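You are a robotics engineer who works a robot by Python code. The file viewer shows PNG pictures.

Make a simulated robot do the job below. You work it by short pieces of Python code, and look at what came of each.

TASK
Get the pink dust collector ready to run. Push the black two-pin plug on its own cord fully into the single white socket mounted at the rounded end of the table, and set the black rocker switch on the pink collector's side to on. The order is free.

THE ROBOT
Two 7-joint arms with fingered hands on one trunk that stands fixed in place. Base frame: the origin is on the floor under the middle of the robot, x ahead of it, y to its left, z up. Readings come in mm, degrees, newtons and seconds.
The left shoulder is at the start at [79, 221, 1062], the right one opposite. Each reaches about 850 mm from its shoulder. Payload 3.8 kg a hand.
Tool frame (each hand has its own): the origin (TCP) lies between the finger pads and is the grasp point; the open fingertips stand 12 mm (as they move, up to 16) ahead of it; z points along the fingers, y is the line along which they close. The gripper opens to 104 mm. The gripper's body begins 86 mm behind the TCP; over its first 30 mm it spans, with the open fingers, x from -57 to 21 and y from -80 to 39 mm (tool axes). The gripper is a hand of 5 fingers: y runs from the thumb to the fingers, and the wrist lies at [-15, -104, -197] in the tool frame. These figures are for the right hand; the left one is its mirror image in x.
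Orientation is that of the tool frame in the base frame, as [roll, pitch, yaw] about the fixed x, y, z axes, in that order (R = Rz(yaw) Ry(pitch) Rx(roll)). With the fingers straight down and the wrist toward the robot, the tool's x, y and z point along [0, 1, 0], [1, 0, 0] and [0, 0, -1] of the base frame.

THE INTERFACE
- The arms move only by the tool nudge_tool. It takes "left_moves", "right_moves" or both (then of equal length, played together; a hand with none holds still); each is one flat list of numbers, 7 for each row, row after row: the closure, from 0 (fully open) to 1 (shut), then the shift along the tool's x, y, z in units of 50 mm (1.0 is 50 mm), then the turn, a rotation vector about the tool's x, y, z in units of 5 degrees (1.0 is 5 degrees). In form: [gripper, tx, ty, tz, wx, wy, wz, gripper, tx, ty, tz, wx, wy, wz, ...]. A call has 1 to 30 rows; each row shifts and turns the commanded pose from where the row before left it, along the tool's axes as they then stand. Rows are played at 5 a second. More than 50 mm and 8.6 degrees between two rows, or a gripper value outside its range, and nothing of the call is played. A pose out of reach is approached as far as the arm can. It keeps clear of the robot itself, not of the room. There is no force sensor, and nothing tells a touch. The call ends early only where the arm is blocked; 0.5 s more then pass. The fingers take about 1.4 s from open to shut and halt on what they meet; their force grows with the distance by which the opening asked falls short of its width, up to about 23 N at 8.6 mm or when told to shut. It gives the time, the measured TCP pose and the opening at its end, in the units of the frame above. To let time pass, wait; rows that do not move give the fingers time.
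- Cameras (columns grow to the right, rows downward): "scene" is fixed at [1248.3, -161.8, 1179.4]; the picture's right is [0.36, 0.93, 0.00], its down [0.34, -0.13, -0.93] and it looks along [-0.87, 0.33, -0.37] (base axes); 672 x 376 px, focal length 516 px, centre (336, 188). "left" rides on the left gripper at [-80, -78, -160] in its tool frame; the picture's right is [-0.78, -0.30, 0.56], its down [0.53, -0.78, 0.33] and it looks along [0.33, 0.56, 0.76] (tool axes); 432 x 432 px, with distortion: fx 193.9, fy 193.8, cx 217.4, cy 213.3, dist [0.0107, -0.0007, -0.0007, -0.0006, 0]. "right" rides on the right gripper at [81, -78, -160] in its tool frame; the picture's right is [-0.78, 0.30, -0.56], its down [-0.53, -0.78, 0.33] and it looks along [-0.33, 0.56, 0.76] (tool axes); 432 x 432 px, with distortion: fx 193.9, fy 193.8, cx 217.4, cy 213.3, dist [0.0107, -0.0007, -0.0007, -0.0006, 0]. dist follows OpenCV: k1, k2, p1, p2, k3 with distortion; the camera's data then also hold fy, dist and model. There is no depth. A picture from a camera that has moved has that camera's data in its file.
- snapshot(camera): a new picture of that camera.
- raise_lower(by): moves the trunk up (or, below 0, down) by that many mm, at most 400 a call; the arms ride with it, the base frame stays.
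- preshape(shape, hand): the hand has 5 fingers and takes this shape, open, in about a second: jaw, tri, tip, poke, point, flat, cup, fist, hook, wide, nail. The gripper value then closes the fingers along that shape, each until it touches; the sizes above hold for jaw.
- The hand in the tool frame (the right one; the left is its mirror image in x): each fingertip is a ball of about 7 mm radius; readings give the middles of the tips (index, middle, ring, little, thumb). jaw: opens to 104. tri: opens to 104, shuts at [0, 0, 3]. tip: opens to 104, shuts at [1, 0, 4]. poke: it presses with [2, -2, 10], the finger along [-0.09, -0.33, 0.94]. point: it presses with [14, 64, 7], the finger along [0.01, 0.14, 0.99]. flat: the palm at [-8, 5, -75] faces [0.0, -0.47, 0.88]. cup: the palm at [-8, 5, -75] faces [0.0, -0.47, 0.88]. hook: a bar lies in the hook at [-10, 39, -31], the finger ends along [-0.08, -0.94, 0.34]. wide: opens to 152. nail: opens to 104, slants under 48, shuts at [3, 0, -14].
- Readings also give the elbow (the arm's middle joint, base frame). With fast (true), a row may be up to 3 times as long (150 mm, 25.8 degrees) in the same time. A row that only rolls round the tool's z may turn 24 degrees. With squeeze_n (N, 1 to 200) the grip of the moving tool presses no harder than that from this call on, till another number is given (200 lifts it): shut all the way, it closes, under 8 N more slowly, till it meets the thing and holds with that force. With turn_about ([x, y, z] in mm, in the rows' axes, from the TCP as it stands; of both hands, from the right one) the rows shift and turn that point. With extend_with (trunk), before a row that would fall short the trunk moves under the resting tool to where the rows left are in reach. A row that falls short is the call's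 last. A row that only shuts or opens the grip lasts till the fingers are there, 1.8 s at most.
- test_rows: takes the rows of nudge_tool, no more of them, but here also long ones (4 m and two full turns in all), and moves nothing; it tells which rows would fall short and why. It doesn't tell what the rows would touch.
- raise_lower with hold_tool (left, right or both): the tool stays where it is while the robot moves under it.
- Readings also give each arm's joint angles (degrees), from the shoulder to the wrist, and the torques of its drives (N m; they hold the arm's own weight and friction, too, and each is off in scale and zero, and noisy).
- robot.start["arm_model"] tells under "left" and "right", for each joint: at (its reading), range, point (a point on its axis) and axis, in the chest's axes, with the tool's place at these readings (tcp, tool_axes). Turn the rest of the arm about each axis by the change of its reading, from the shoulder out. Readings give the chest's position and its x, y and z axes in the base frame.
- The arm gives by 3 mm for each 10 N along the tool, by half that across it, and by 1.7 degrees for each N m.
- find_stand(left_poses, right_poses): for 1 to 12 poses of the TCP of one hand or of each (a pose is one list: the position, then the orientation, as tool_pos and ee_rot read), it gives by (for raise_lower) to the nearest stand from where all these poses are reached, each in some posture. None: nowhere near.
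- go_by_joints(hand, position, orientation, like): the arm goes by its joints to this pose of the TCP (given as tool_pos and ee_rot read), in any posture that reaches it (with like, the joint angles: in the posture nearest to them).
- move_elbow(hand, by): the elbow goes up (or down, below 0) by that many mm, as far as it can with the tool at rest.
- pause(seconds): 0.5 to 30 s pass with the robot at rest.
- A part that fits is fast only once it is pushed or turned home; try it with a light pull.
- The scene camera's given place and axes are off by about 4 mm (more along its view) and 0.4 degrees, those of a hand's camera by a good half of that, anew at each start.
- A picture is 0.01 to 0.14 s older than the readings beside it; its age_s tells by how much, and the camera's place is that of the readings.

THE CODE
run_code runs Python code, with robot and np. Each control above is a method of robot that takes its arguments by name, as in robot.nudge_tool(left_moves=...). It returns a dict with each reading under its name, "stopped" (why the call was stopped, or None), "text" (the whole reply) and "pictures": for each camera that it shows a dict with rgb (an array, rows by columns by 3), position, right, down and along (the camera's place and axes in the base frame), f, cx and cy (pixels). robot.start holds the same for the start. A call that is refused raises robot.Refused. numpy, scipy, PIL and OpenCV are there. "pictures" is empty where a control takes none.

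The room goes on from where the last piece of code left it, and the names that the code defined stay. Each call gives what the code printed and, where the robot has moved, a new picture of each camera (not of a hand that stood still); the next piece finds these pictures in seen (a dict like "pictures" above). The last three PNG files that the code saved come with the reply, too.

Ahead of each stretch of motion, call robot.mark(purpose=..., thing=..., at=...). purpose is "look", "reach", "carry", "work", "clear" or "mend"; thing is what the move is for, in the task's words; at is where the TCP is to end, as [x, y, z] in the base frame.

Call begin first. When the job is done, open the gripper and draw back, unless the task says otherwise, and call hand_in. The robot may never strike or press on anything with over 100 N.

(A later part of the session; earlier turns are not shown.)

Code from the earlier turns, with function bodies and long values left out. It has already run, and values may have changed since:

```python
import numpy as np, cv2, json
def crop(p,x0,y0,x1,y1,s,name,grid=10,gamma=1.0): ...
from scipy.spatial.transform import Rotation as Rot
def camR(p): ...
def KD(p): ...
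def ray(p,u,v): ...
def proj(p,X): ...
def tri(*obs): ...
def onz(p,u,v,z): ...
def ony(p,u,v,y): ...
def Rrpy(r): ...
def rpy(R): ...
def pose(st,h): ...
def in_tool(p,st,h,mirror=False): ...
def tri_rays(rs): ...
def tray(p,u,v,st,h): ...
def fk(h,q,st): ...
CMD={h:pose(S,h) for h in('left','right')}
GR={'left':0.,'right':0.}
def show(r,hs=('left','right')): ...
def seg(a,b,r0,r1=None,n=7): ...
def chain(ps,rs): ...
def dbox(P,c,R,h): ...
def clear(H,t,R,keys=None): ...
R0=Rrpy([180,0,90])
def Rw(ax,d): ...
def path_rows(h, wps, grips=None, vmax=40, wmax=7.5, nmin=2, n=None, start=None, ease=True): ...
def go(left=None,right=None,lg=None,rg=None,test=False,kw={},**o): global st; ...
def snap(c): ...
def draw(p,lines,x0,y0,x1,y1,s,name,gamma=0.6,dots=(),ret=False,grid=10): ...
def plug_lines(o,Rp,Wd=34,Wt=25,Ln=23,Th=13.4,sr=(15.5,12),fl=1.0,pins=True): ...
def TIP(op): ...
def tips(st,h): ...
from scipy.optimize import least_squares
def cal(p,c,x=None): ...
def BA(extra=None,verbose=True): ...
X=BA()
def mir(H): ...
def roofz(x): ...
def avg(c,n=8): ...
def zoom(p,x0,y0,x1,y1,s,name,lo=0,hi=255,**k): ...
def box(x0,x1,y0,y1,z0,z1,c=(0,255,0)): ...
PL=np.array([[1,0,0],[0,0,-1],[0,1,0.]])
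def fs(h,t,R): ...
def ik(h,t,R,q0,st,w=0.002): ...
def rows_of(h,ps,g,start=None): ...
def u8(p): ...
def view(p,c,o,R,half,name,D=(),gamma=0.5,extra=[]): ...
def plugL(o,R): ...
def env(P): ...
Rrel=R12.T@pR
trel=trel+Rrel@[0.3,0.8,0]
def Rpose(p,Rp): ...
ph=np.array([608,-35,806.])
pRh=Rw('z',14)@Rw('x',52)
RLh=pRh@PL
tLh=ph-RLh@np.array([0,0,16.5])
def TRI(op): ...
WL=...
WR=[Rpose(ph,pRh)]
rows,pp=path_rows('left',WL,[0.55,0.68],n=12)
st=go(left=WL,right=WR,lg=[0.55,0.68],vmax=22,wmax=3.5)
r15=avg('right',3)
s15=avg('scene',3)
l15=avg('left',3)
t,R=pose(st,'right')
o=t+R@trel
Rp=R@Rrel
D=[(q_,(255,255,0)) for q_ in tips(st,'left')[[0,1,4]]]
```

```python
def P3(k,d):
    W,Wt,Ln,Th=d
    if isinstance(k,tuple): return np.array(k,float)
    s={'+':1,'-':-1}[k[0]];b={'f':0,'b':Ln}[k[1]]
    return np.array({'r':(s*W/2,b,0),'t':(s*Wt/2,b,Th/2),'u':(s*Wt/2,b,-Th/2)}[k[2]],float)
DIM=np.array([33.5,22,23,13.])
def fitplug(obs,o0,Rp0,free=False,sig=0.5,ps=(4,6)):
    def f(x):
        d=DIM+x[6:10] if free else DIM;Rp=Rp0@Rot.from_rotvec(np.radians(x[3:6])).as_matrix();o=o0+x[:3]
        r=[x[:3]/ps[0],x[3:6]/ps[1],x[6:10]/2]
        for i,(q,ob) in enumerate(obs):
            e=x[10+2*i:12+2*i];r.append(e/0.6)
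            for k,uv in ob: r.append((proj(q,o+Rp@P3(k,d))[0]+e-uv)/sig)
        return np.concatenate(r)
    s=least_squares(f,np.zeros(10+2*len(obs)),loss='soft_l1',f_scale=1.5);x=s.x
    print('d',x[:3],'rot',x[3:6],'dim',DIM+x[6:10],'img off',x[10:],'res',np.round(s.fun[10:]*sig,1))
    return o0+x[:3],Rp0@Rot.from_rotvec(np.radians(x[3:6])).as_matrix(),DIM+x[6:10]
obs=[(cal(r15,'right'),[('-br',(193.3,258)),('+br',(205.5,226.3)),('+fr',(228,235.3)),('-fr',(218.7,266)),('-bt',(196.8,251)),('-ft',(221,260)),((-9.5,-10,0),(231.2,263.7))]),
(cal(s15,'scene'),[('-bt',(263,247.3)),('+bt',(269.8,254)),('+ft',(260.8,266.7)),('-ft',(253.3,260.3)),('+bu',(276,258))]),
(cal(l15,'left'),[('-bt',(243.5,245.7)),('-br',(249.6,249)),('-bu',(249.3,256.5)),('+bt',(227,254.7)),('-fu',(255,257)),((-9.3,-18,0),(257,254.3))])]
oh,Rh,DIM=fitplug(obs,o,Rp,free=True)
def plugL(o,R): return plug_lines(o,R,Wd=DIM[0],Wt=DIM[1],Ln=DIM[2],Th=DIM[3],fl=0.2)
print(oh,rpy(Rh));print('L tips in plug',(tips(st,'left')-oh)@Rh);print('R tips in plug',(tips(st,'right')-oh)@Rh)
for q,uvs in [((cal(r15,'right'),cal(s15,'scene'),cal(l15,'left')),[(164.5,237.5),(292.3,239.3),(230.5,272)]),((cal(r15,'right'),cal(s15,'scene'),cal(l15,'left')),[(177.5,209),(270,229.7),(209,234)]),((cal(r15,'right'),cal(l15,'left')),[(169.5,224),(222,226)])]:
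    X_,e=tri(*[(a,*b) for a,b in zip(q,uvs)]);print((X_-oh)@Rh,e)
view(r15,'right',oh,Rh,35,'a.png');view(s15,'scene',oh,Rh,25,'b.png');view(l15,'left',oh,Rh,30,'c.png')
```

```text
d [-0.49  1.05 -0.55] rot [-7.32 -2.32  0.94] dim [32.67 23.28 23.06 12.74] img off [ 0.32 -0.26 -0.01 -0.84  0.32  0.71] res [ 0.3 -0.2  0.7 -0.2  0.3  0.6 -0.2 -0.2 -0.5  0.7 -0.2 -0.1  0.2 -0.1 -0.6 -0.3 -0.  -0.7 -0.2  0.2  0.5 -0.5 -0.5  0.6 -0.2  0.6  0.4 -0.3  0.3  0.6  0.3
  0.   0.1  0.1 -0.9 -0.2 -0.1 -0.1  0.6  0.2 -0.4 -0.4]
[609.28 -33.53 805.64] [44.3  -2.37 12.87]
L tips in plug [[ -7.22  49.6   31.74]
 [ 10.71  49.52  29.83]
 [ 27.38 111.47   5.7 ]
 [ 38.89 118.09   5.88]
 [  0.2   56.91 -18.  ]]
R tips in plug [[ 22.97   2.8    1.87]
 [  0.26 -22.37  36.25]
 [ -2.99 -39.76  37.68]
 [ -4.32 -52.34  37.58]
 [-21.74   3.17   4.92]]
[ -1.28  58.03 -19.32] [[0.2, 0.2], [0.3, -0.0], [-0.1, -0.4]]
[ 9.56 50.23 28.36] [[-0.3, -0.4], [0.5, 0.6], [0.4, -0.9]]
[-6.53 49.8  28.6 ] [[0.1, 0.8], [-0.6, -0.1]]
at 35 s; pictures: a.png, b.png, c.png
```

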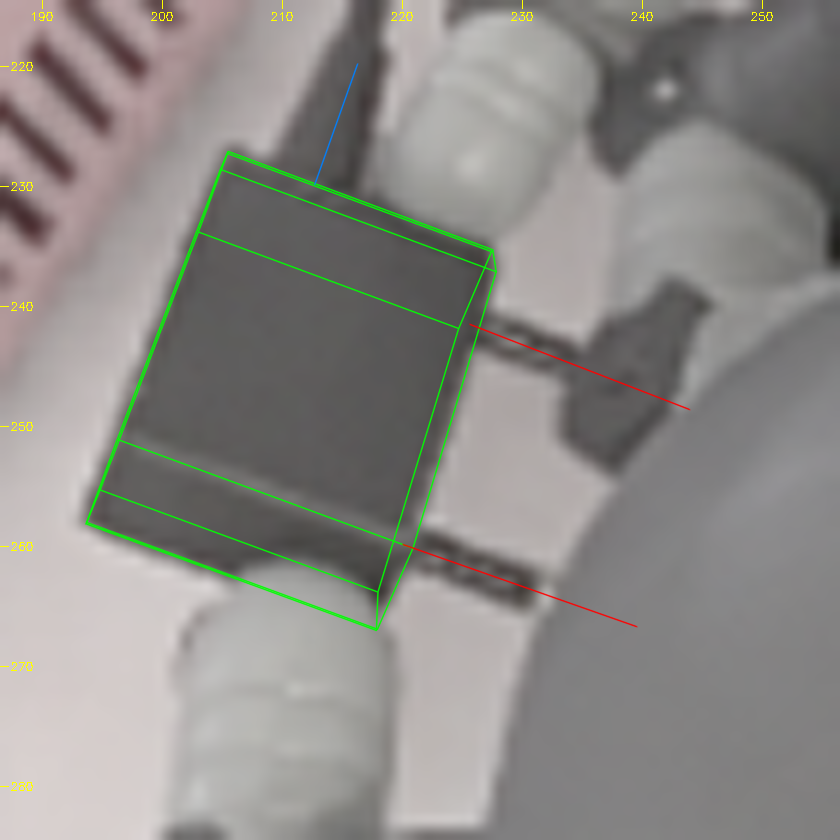

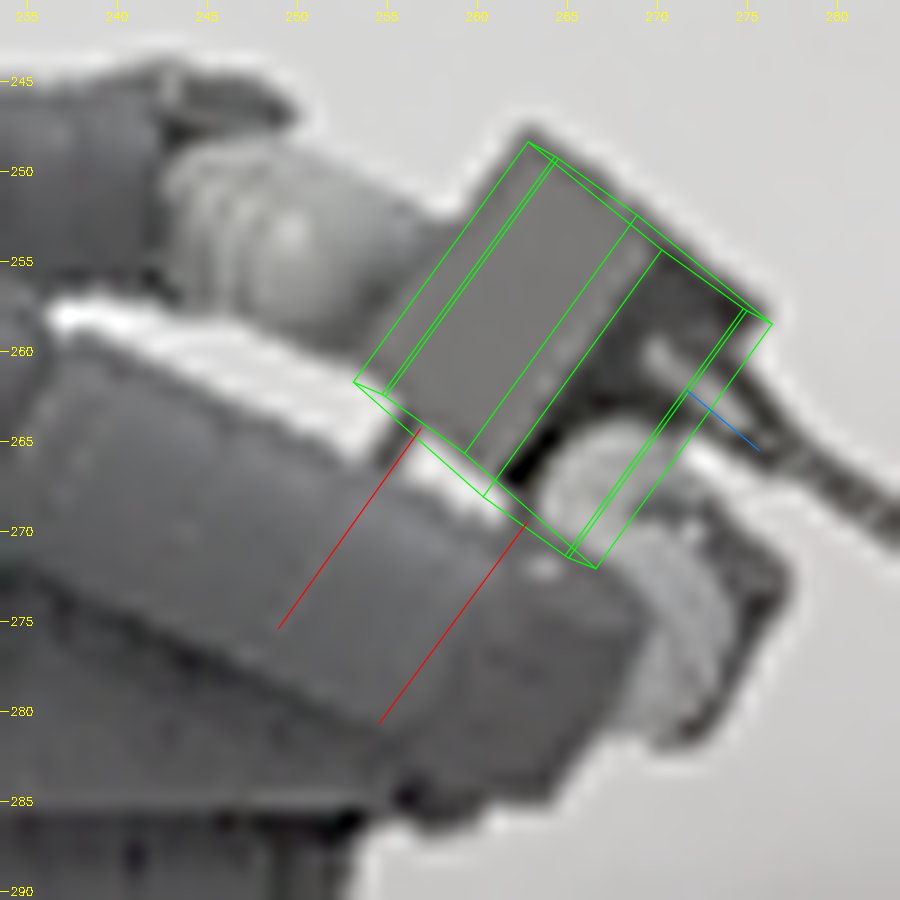

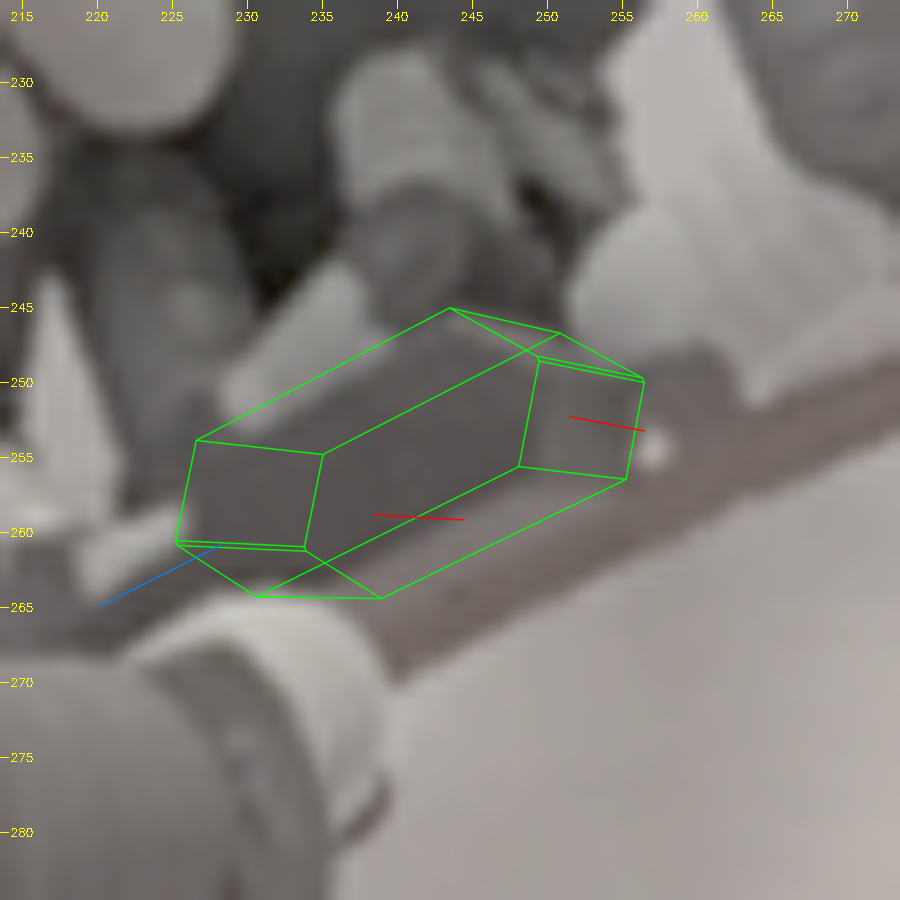

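```python
mid_tool=np.array([0.1,-0.6,3.2])
tc,Rc=CMD['left']
midc=tc+Rc@mid_tool+Rh@(np.array([0,12.5,0])-np.array([0.15,54,4.6]))
RLh=Rh@PL;tLh=midc-RLh@mid_tool
print(tLh,clear(TRI(33),tLh,RLh))
robot.mark(purpose='reach',thing='black two-pin plug (left hand takes it)',at=tLh.tolist())
st=go(left=[(tLh-RLh@[0,0,18],RLh),(tLh,RLh)],lg=[0.70,0.72],vmax=12)
snap('left');r16=avg('right',3);s16=avg('scene',3);l16=avg('left',3);st16=st
D=[(q_,(255,255,0)) for q_ in tips(st,'left')[[0,1,4]]]
print('L tips in plug',(tips(st,'left')-oh)@Rh)
view(r16,'right',oh,Rh,40,'a.png',D);view(s16,'scene',oh+Rh@[0,10,0],None,30,'b.png',D,extra=plugL(oh,Rh));view(l16,'left',oh,Rh,35,'c.png',D)
```

```text
[606.18 -25.26 819.61] {'table': (42.4, 'thumb'), 'roof': (21.5, 'palm'), 'wall': (26.7, 'palm')}
t 36.1 stopped None
left [606.3 -25.2 818.9] [134.2, -2.2, 12.9] open 28.9 err [ 0.12  0.06 -0.71] [-0.13  0.14  0.03]
   tips [[-8.9, 22.3, 4.4], [8.8, 21.8, 3.5], [25.8, -7.9, -54.9], [37.2, -8.1, -61.7], [-1.2, -22.1, 3.3]] 
   q [49.1, 18.2, -29.1, 76.4, 104.9, -57.0, -74.5] tau [13.44, -0.83, 3.95, 5.71, 0.93, 0.28, 0.04] elbow [262.8, 297.8, 846.4]
chest [40.8, -1.1, 1071.6]
2.4900253994469104
0.537782075792461
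0.8539530320782758
L tips in plug [[ -9.35  11.23  25.71]
 [  8.35  12.1   25.16]
 [ 25.37  70.42  -4.68]
 [ 36.78  77.2   -4.92]
 [ -1.76  12.24 -18.71]]
at 36 s; pictures: scene, left, a.png, b.png, c.png
```

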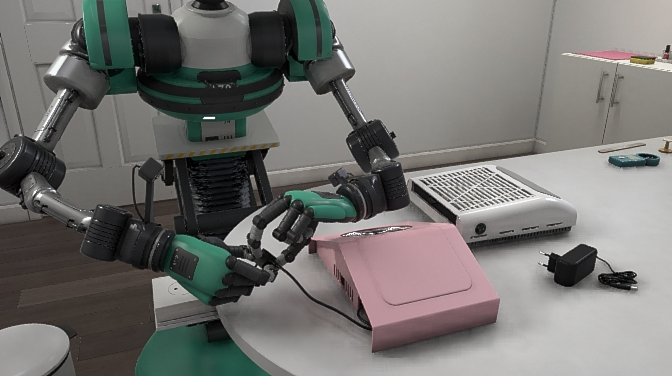

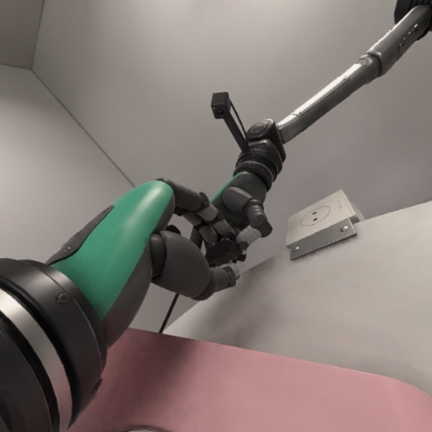

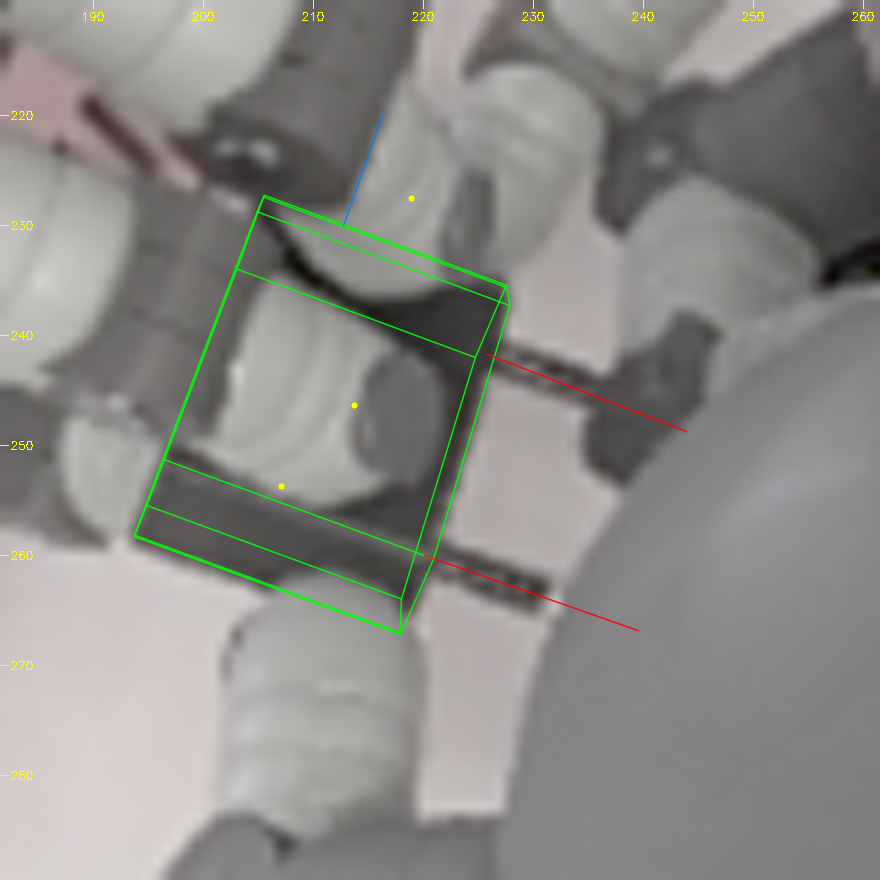

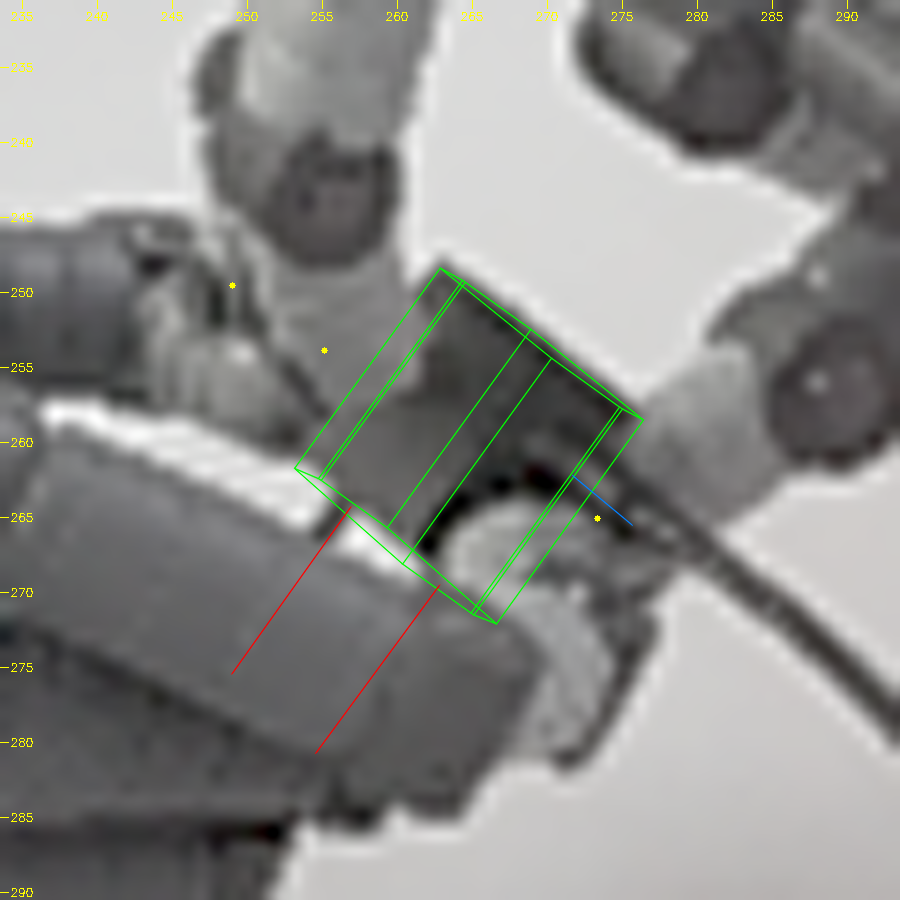

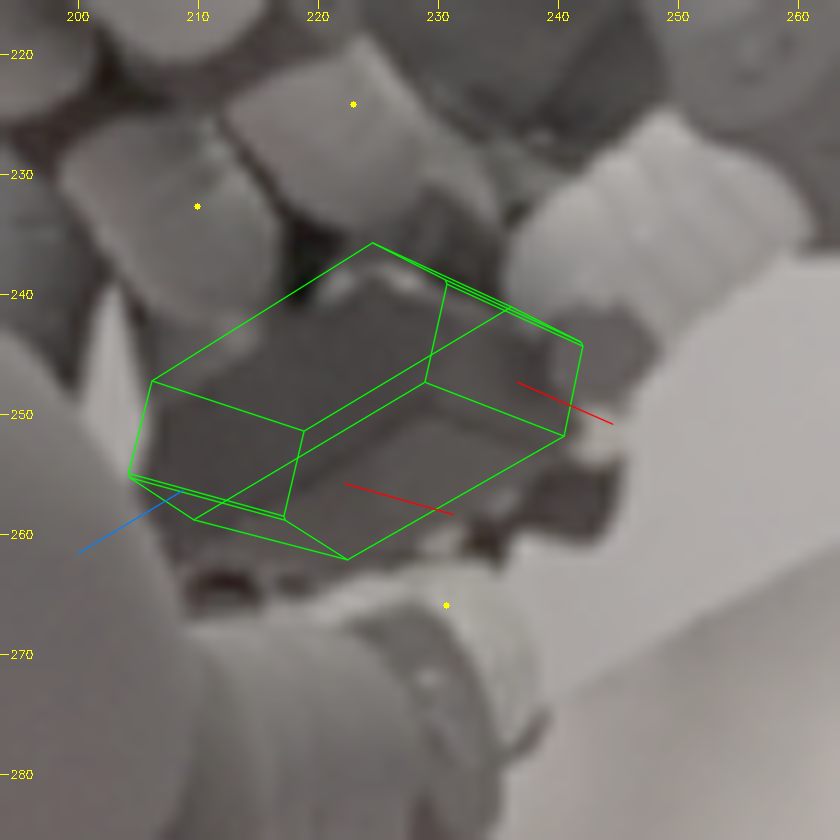

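```python
robot.mark(purpose='reach',thing='black two-pin plug (left hand takes it)',at=(tLh+RLh@[0,-2,0]).tolist())
st=robot.nudge_tool(left_moves=[0.78,0,-2/50,0,0,0,0, 1,0,0,0,0,0,0],squeeze_n=200)
tLh=tLh+RLh@[0,-2,0];CMD['left']=(tLh,RLh);GR['left']=1.
show(st)
snap('left');r17=avg('right',3);s17=avg('scene',3);l17=avg('left',3);st17=st
D=[(q_,(255,255,0)) for q_ in tips(st,'left')[[0,1,4]]]
print('L tips in plug',(tips(st,'left')-oh)@Rh)
view(r17,'right',oh,Rh,40,'a.png',D);view(s17,'scene',oh+Rh@[0,10,0],None,30,'b.png',D,extra=plugL(oh,Rh));view(l17,'left',oh,Rh,35,'c.png',D)
```

```text
t 37.6 stopped None
left [606.4 -22.3 817.2] [134.2, -2.2, 12.9] open 9.7 err [ 0.48  1.59 -0.98] [-0.13  0.14  0.03]
   tips [[-7.4, 9.7, 4.2], [9.1, 11.3, 4.1], [24.9, -7.7, -56.9], [36.3, -7.9, -63.1], [0.6, -11.6, 2.8]] 
   q [49.1, 18.2, -29.0, 76.1, 105.0, -57.2, -74.8] tau [13.94, -1.67, 4.21, 5.25, 1.02, 0.3, -0.07] elbow [261.5, 298.9, 849.1]
right [608.2 -20.3 802.9] [-179.5, -66.9, 103.5] open 28.9 err [1.89 0.59 0.3 ] [-0.36 -0.21 -0.04]
   tips [[1.7, 20.8, -14.5], [-8.9, -1.8, -58.2], [-25.3, -4.3, -64.7], [-37.7, -5.9, -69.6], [2.6, -24.1, -13.5]] 
   q [51.8, 33.4, -43.2, 80.8, 105.9, -41.4, 12.3] tau [10.24, 2.47, 5.27, 7.83, 0.67, 0.28, 0.08] elbow [251.5, -365.0, 874.2]
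chest [40.8, -1.1, 1071.6]
6.636894805312985
0.5379155628598519
9.550318585819122
L tips in plug [[ -7.21  12.2    9.91]
 [  9.29  12.28  11.47]
 [ 25.14  73.22  -7.68]
 [ 36.55  79.4   -7.92]
 [  0.74  13.55 -11.42]]
at 38 s; pictures: scene, left, a.png, b.png, c.png
```

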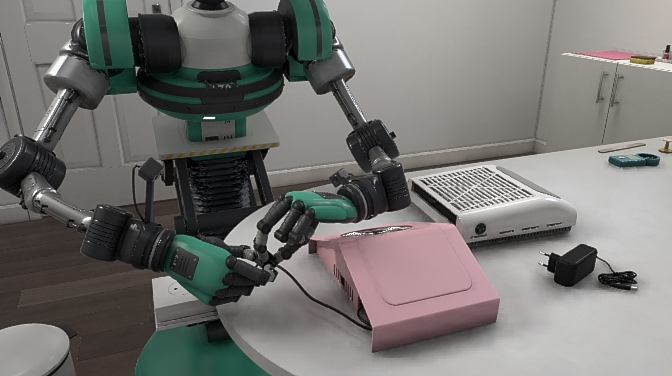

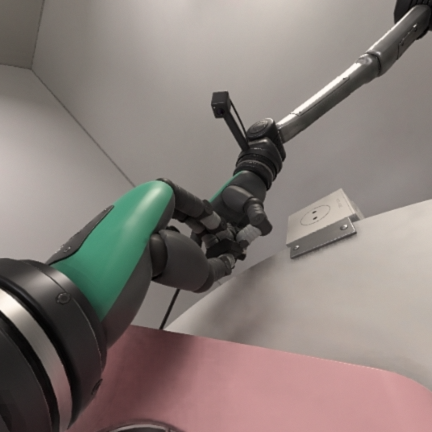

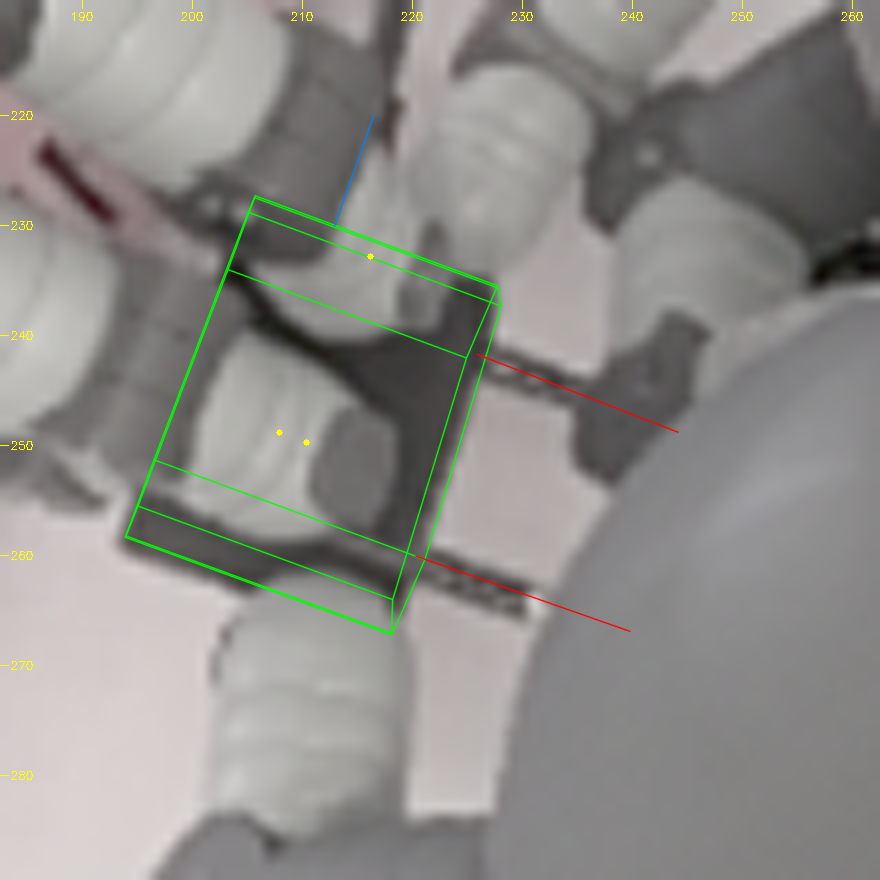

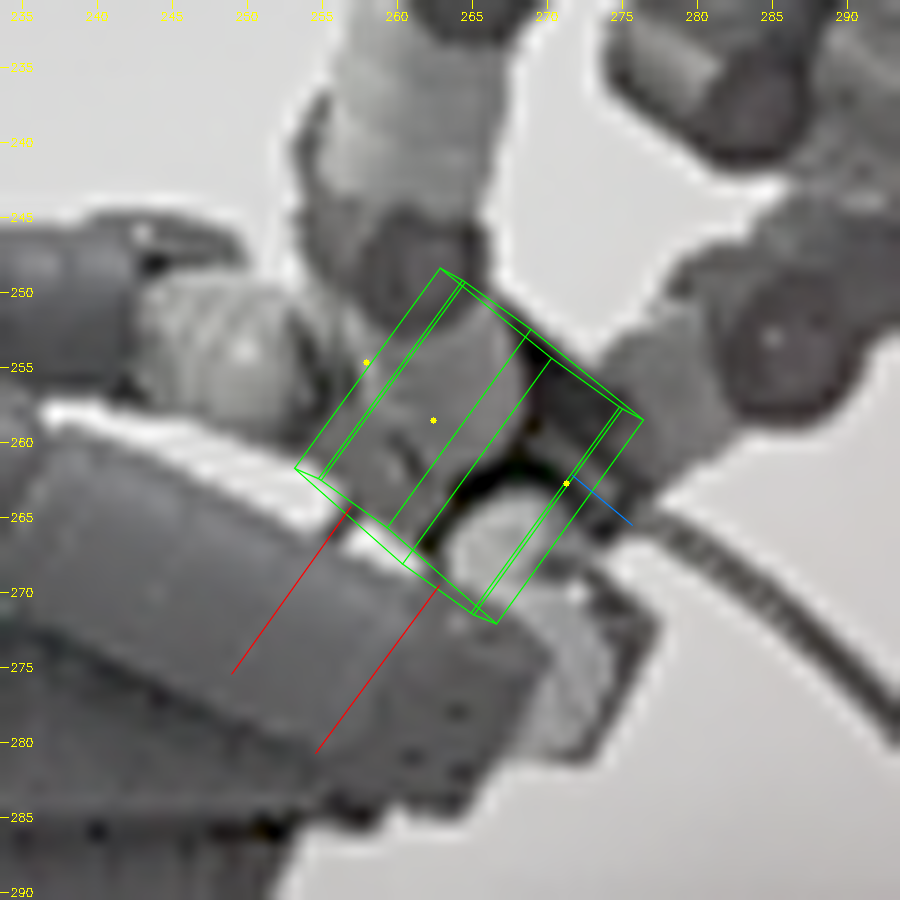

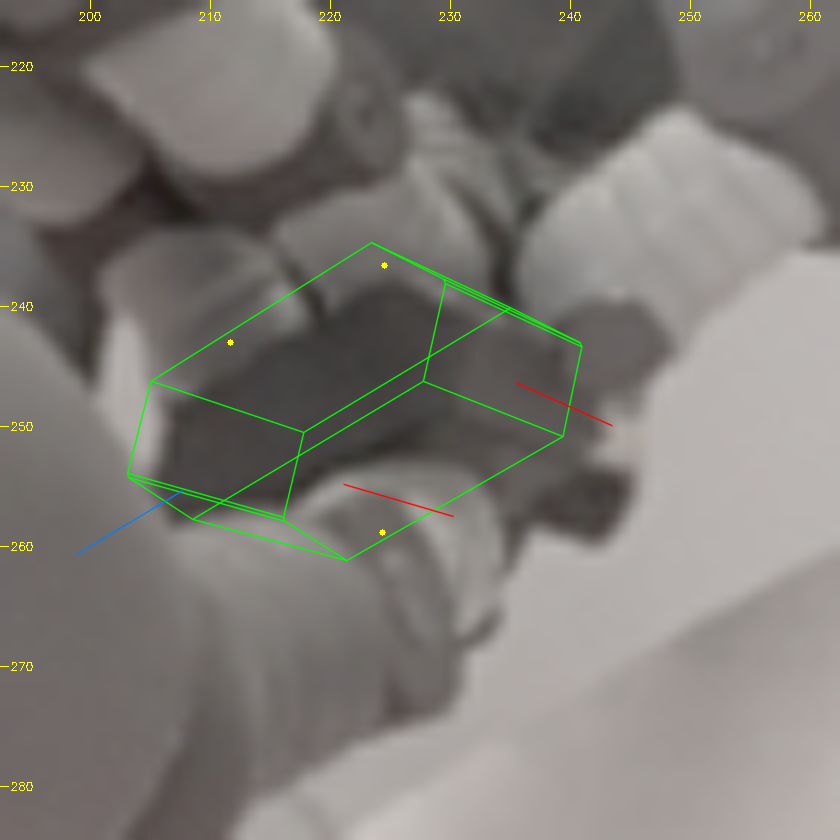

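```python
t,R=pose(st,'left');trelL=R.T@(oh+Rh@[-0.5,0.7,-0.3]-t);RrelL=R.T@Rh;print(trelL,rpy(RrelL@PL))
SOCK=np.array([539.6,-138.5,755.3]);RS=np.array([[0,0,1],[1,0,0],[0,1,0.]])
def Lpose(p,Rp):
    R=Rp@RrelL.T;return (np.array(p,float)-R@trelL,R)
tr,Rr=CMD['right']
RV=Rw('z',2)@Rw('x',88)@R0;tV=np.array([645,-178,795.])
WR=[(tr+Rr@[-8,0,-35],Rr),(np.array([630,-115,812]),Rw('z',8)@Rw('x',78)@R0),(tV,RV)]
half=Rot.from_matrix(np.array([Rh,RS])).mean([0.42,0.58]).as_matrix()
WL=[Lpose([562,-88,812],half),Lpose(SOCK+[0,0,29],RS)]
GR['right']=0.55
b,pr=path_rows('right',WR,[0.55,0.55,0.55],vmax=28,wmax=6);a,pl=path_rows('left',WL,vmax=16,wmax=6.5)
print(len(pr),len(pl))
dl=4;N=dl+len(pl)
A=[1,0,0,0,0,0,0]*dl+a;B=b+[0.55,0,0,0,0,0,0]*(N-len(pr))
PLs=[CMD['left']]*dl+pl;PRs=pr+[pr[-1]]*(N-len(pr))
NAIL=dict(TIP(45));NAIL['index']=chain([(11.6,30,-84),(8,62,-52),(4,50,-26),(1.5,30,-14)],[10,10,8.5,7]);NAIL['thumb']=chain([(12,-28,-97),(7,-52,-58),(2,-50,-24),(1.5,-30,-14)],[16,13,10,7])
def cloud(H,t,R):
    s=np.array(sum(H.values(),[]));return s[:,:3]@R.T+t,s[:,3]
for (tl,Rl),(t_,R_) in zip(PLs,PRs):
    p1,r1_=cloud(TRI(11),tl,Rl);p2,r2_=cloud(NAIL,t_,R_)
    d=np.linalg.norm(p1[:,None]-p2[None],axis=2)-r1_[:,None]-r2_[None]
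    sb=lambda P,r:(dbox(P,np.array([540,-138.5,735]),np.eye(3),np.array([42,42,21]))-r).min()
    print(tl,t_,'hands',round(d.min()),'sock',round(sb(p1,r1_)),round(sb(p2,r2_)),clear(TRI(11),tl,Rl,['roof']))
print(robot.test_rows(left_moves=A,right_moves=B)['text'])
```

```text
[-0.64 -0.51 15.68] [0.1  0.09 0.14]
8 16
[605.92 -23.89 818.18] [609.55 -33.86 805.43] hands 14 sock 88 37 {'roof': (20.3, 'palm')}
[605.92 -23.89 818.18] [615.49 -57.58 808.94] hands 29 sock 88 43 {'roof': (20.3, 'palm')}
[605.92 -23.89 818.18] [621.6 -81.6 810.8] hands 52 sock 88 44 {'roof': (20.3, 'palm')}
[605.92 -23.89 818.18] [ 627.68 -105.62  811.89] hands 75 sock 88 46 {'roof': (20.3, 'palm')}
[602.4  -26.87 819.71] [ 633.47 -129.25  810.9 ] hands 94 sock 86 47 {'roof': (28.3, 'palm')}
[596.19 -32.6  822.  ] [ 639.07 -152.6   805.11] hands 112 sock 83 44 {'roof': (42.3, 'palm')}
[590.24 -38.7  823.74] [ 643.14 -169.95  798.5 ] hands 125 sock 80 40 {'roof': (55.1, 'curl')}
[584.56 -45.15 825.01] [ 645. -178.  795.] hands 129 sock 76 40 {'roof': (62.9, 'curl')}
[579.15 -51.92 825.87] [ 645. -178.  795.] hands 123 sock 73 40 {'roof': (70.8, 'curl')}
[574.03 -58.99 826.41] [ 645. -178.  795.] hands 118 sock 69 40 {'roof': (79.1, 'curl')}
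[569.19 -66.32 826.7 ] [ 645. -178.  795.] hands 113 sock 65 40 {'roof': (87.8, 'curl')}
[564.65 -73.89 826.82] [ 645. -178.  795.] hands 107 sock 62 40 {'roof': (96.8, 'curl')}
[560.42 -81.66 826.85] [ 645. -178.  795.] hands 102 sock 60 40 {'roof': (106.3, 'curl')}
[556.46 -89.74 826.2 ] [ 645. -178.  795.] hands 96 sock 58 40 {'roof': (116.0, 'curl')}
[552.73 -98.33 823.56] [ 645. -178.  795.] hands 89 sock 55 40 {'roof': (125.6, 'curl')}
[ 549.24 -107.4   819.28] [ 645. -178.  795.] hands 82 sock 51 40 {'roof': (135.3, 'curl')}
[ 546.   -116.87  813.76] [ 645. -178.  795.] hands 74 sock 47 40 {'roof': (143.8, 'curl')}
[ 543.02 -126.7   807.41] [ 645. -178.  795.] hands 65 sock 41 40 {'roof': (152.4, 'curl')}
[ 540.98 -134.26  802.36] [ 645. -178.  795.] hands 58 sock 35 40 {'roof': (159.2, 'curl')}
[ 540.08 -137.83  799.98] [ 645. -178.  795.] hands 55 sock 33 40 {'roof': (162.5, 'curl')}
every row is in reach
left fingertips at the last pose, as now bent (base frame): [[550.0, -145.0, 796.0], [551.0, -128.0, 796.0], [533.0, -112.0, 857.0], [532.0, -101.0, 863.0], [528.0, -137.0, 797.0]]
right fingertips at the last pose, as now bent (base frame): [[667.0, -191.0, 799.0], [645.0, -236.0, 789.0], [643.0, -244.0, 774.0], [642.0, -249.0, 762.0], [622.0, -192.0, 799.0]]
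at 38 s; pictures: scene
```

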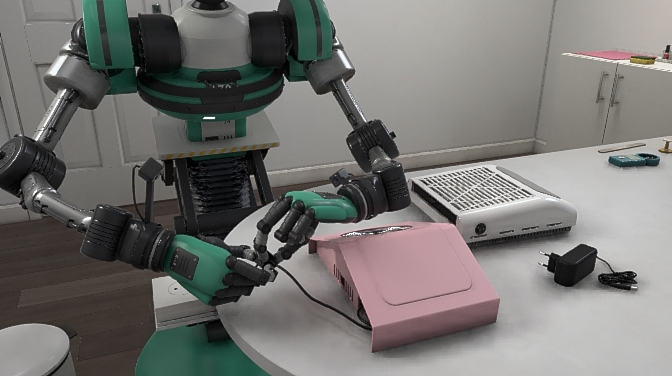

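```python
robot.mark(purpose='clear',thing='black two-pin plug (right hand lets go)',at=tV.tolist())
st=robot.nudge_tool(right_moves=[0.55,0,0,0,0,0,0]+b[:7*3],squeeze_n=200)
CMD['right']=pr[2];show(st)
print(st['left_opening'])
if st['stopped'] is None and st['left_opening']>7:
    robot.mark(purpose='carry',thing='black two-pin plug to the white socket',at=WL[-1][0].tolist())
    rest=b[7*3:];st=robot.nudge_tool(left_moves=a,right_moves=rest+[0.55,0,0,0,0,0,0]*(len(pl)-len(rest)//7))
    CMD['right']=pr[-1];CMD['left']=pl[-1];show(st)
snap('left');r18=avg('right',4);s18=avg('scene',4);l18=avg('left',4);st18=st
t,R=pose(st,'left');o=t+R@trelL;Rp=R@RrelL;print(o,Rp)
H=[(X['hole1'],(255,255,0)),(X['hole2'],(255,255,0))]
view(r18,'right',o+[0,0,-12],None,40,'a.png',H,extra=plugL(o,Rp));view(s18,'scene',o+[0,0,-12],None,28,'b.png',H,extra=plugL(o,Rp));view(l18,'left',o+[0,0,-12],None,35,'c.png',H,extra=plugL(o,Rp))
```

```text
t 39.9 stopped None
left [606.5 -22.1 817.1] [134.2, -2.1, 12.9] open 8.1 err [ 0.58  1.79 -1.08] [-0.16  0.24  0.03]
   tips [[-8.2, 10.9, 3.7], [9.8, 11.2, 2.4], [24.8, -5.3, -65.4], [37.2, -6.0, -70.2], [0.3, -12.4, 2.9]] 
   q [49.2, 18.2, -29.0, 76.2, 105.0, -57.2, -74.7] tau [14.17, -0.42, 4.06, 5.45, 1.06, 0.2, -0.06] elbow [262.4, 298.1, 848.8]
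right [621.2 -81.7 812.6] [-179.6, -72.1, 101.0] open 46.8 err [-0.4 -0.1  1.8] [0.07 0.1  0.02]
   tips [[0.8, 29.2, -13.4], [-8.4, -4.2, -47.7], [-24.8, -7.3, -55.9], [-35.4, -8.8, -62.8], [0.5, -32.1, -13.3]] 
   q [49.0, 36.2, -36.3, 76.8, 115.6, -45.9, 4.9] tau [9.57, 3.6, 4.76, 7.76, 0.73, 0.17, 0.1] elbow [241.6, -378.4, 875.6]
chest [41.0, -0.9, 1071.4]
8.1
t 43.5 stopped None
left [ 540.6 -135.8  800.9] [-180.0, -0.1, 90.2] open 8.2 err [0.52 2.03 0.92] [0.19 0.1  0.06]
   tips [[-6.9, 9.8, 3.4], [9.8, 11.2, 2.4], [25.1, -4.2, -65.2], [36.8, -5.9, -70.8], [1.3, -12.3, 2.0]] 
   q [65.5, -5.6, -60.9, 85.0, 10.0, -96.9, 61.9] tau [12.63, -6.6, 4.0, 4.23, -0.67, 0.2, -0.1] elbow [315.7, 169.3, 895.3]
right [ 646.1 -178.5  795.9] [-175.7, -87.8, 87.7] open 46.8 err [ 1.1 -0.5  0.9] [-0.2   0.16 -0.  ]
   tips [[0.8, 29.2, -13.4], [-8.4, -4.2, -47.7], [-24.8, -7.3, -55.9], [-35.4, -8.8, -62.8], [0.5, -32.1, -13.3]] 
   q [42.5, 31.6, -20.9, 60.8, 129.9, -54.5, -8.4] tau [9.54, 4.96, 3.8, 9.01, 0.71, -0.12, 0.05] elbow [226.2, -366.7, 852.9]
chest [40.7, -1.3, 1071.4]
7.703587137594454
0.6030447981713196
3.6469128555040777
[ 540.09 -136.42  785.22] [[-0.  0.  1.]
 [ 1. -0.  0.]
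 [ 0.  1. -0.]]
at 43 s; pictures: scene, right, left, a.png, b.png, c.png
```

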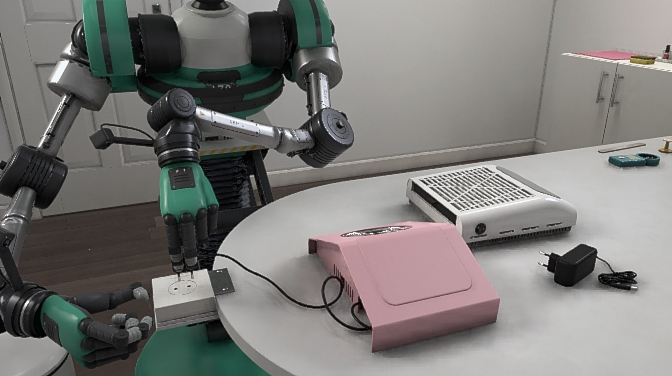

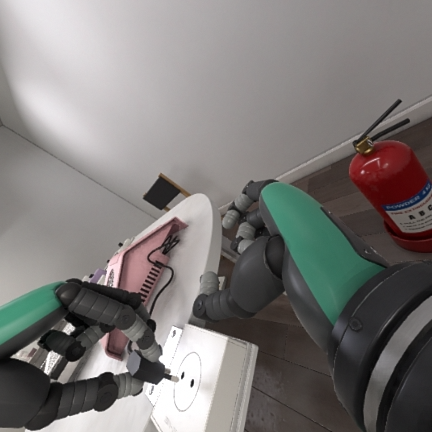

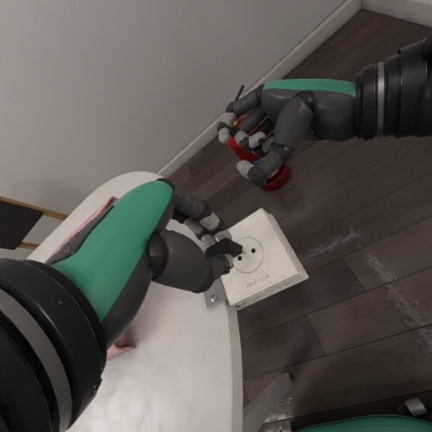

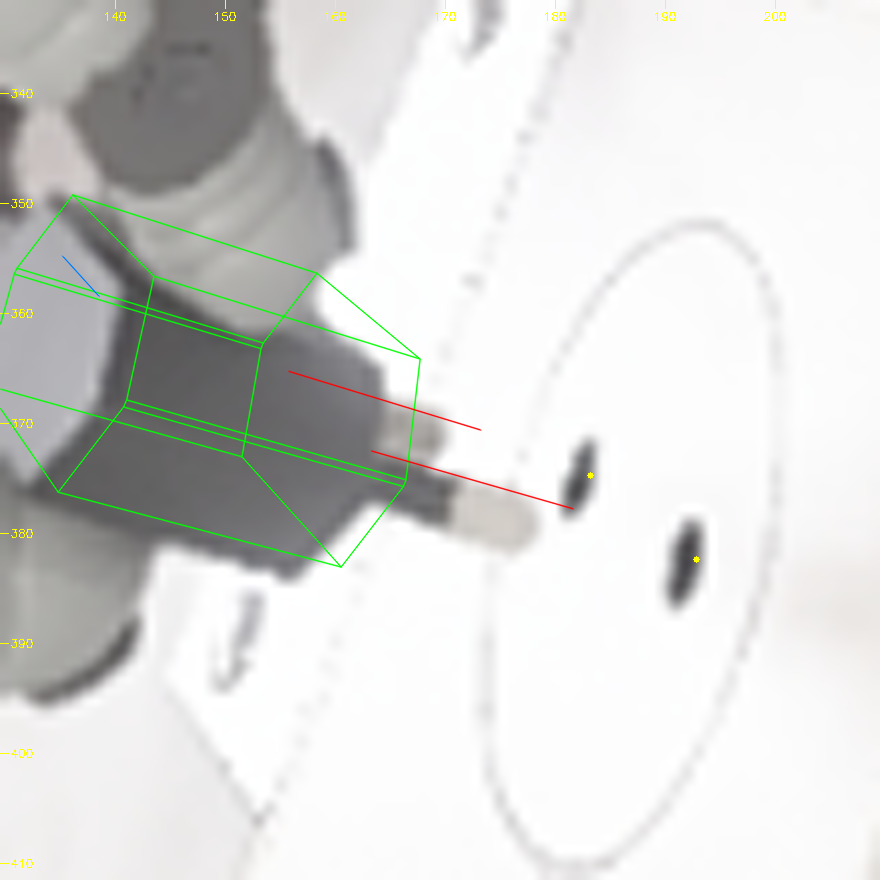

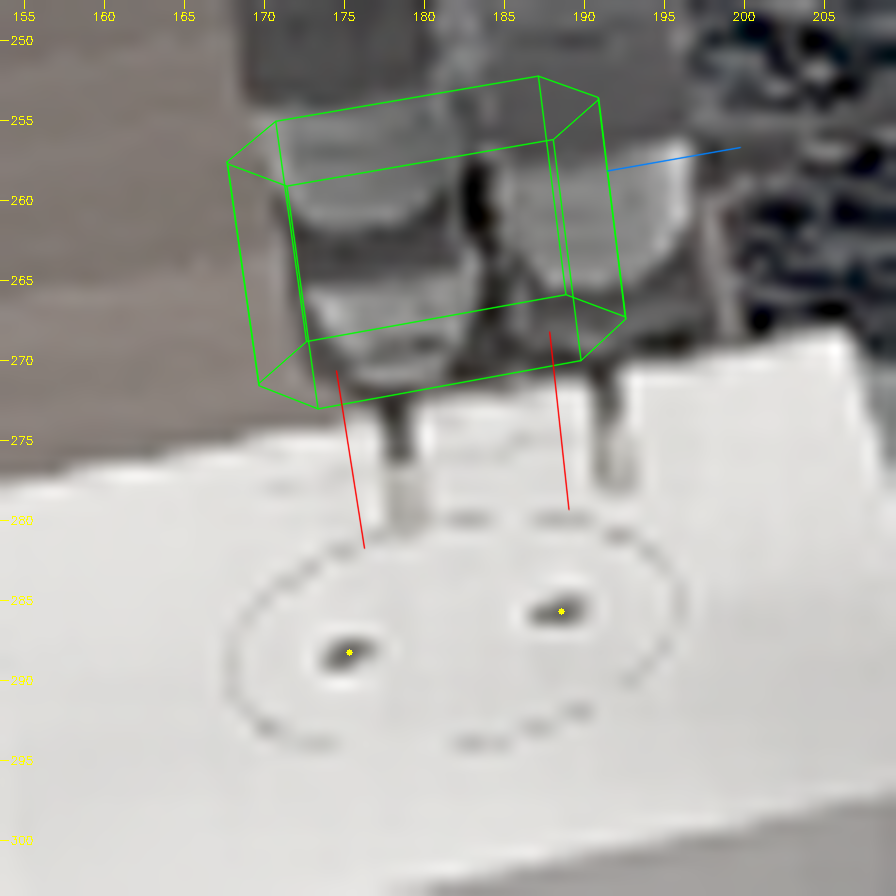

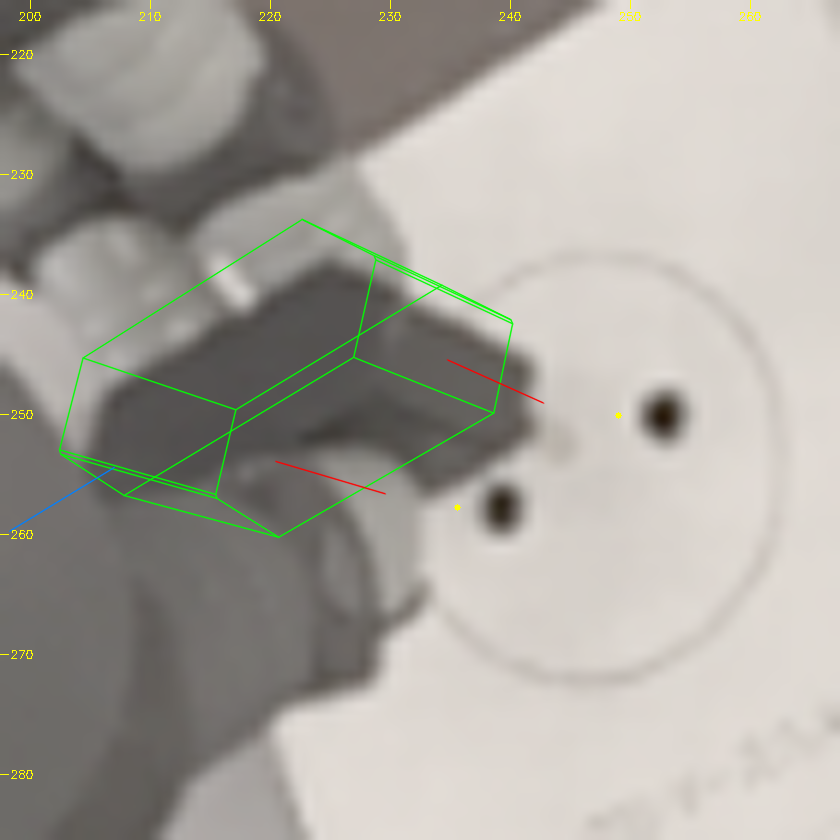

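```python
def cen(p,u,v,r=4):
    g=p['rgb'].astype(float).mean(2);x0,y0=int(round(u))-r,int(round(v))-r;w=g[y0:y0+2*r+1,x0:x0+2*r+1]
    bg=np.percentile(w,70);k=np.clip(bg-w-0.1*(bg-w.min()),0,None);yy,xx=np.mgrid[:2*r+1,:2*r+1]
    return (round(float((k*xx).sum()/k.sum()+x0),2),round(float((k*yy).sum()/k.sum()+y0),2))
print(cen(r18,182.2,375,4),cen(r18,191.8,382.8,5),cen(s18,188.5,285.7,3),cen(s18,175.3,288.3,3),cen(l18,239.3,258,3),cen(l18,252.8,250,3))
zoom(r18,120,342,198,392,13,'a.png',lo=0,hi=255,grid=5,gamma=0.75)
zoom(s18,166,262,200,294,28,'b.png',lo=0,hi=230,grid=5,gamma=1.0)
zoom(l18,200,230,260,268,17,'c.png',lo=0,hi=200,grid=5,gamma=0.6)
```

```text
(182.01, 375.35) (191.79, 382.78) (188.57, 285.81) (175.28, 288.42) (238.85, 257.38) (252.84, 250.19)
at 43 s; pictures: a.png, b.png, c.png
```

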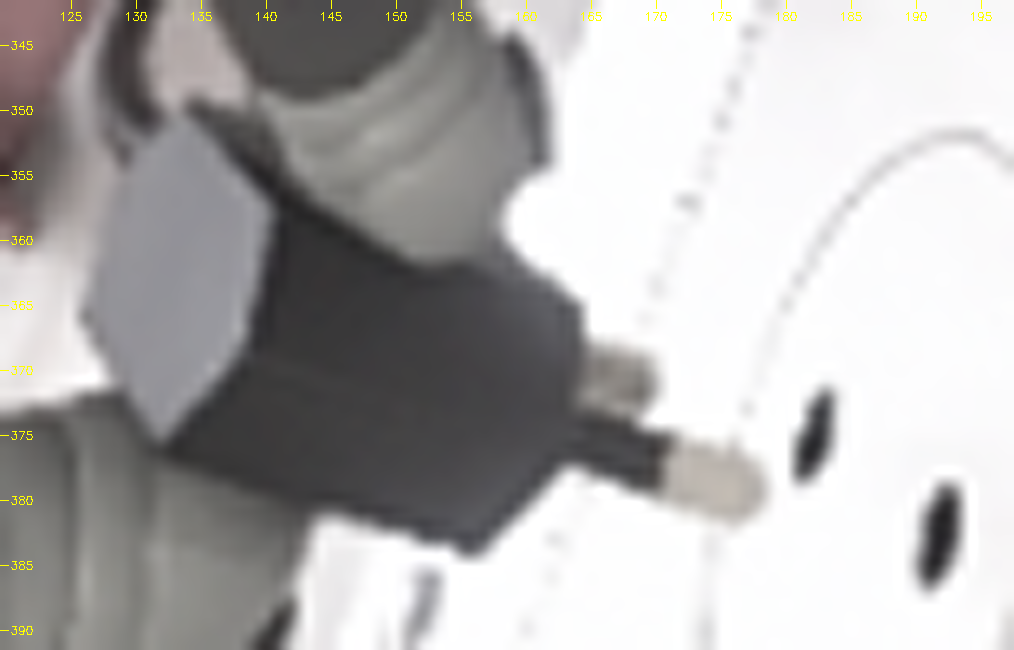

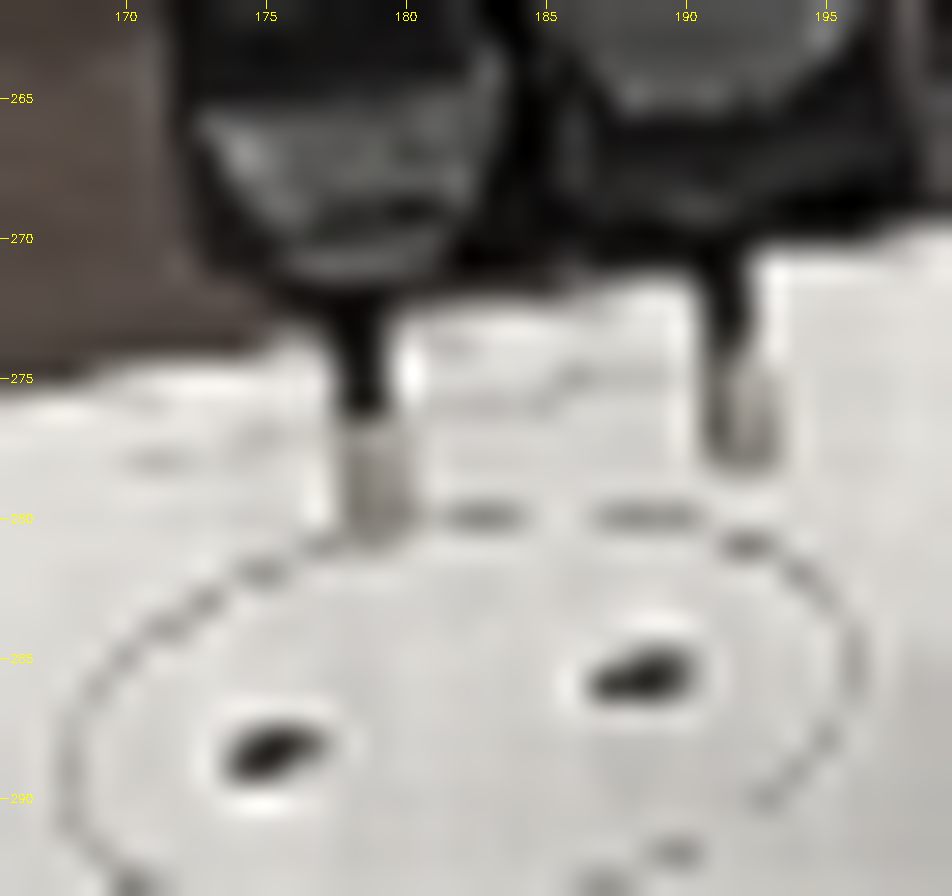

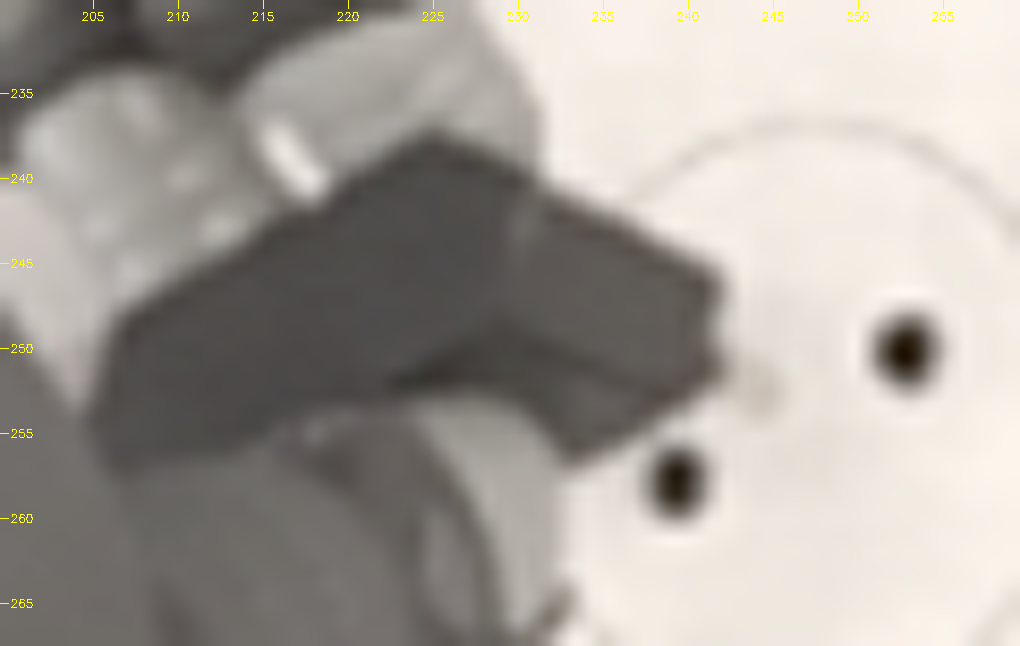

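```python
zoom(r18,130,310,270,432,7,'a.png',lo=100,hi=255,grid=10,gamma=1.5)
zoom(l18,195,195,320,320,8,'b.png',grid=10)
zoom(s18,190,230,400,360,5,'c.png',grid=10,gamma=0.8)
```

```text
at 43 s; pictures: a.png, b.png, c.png
```

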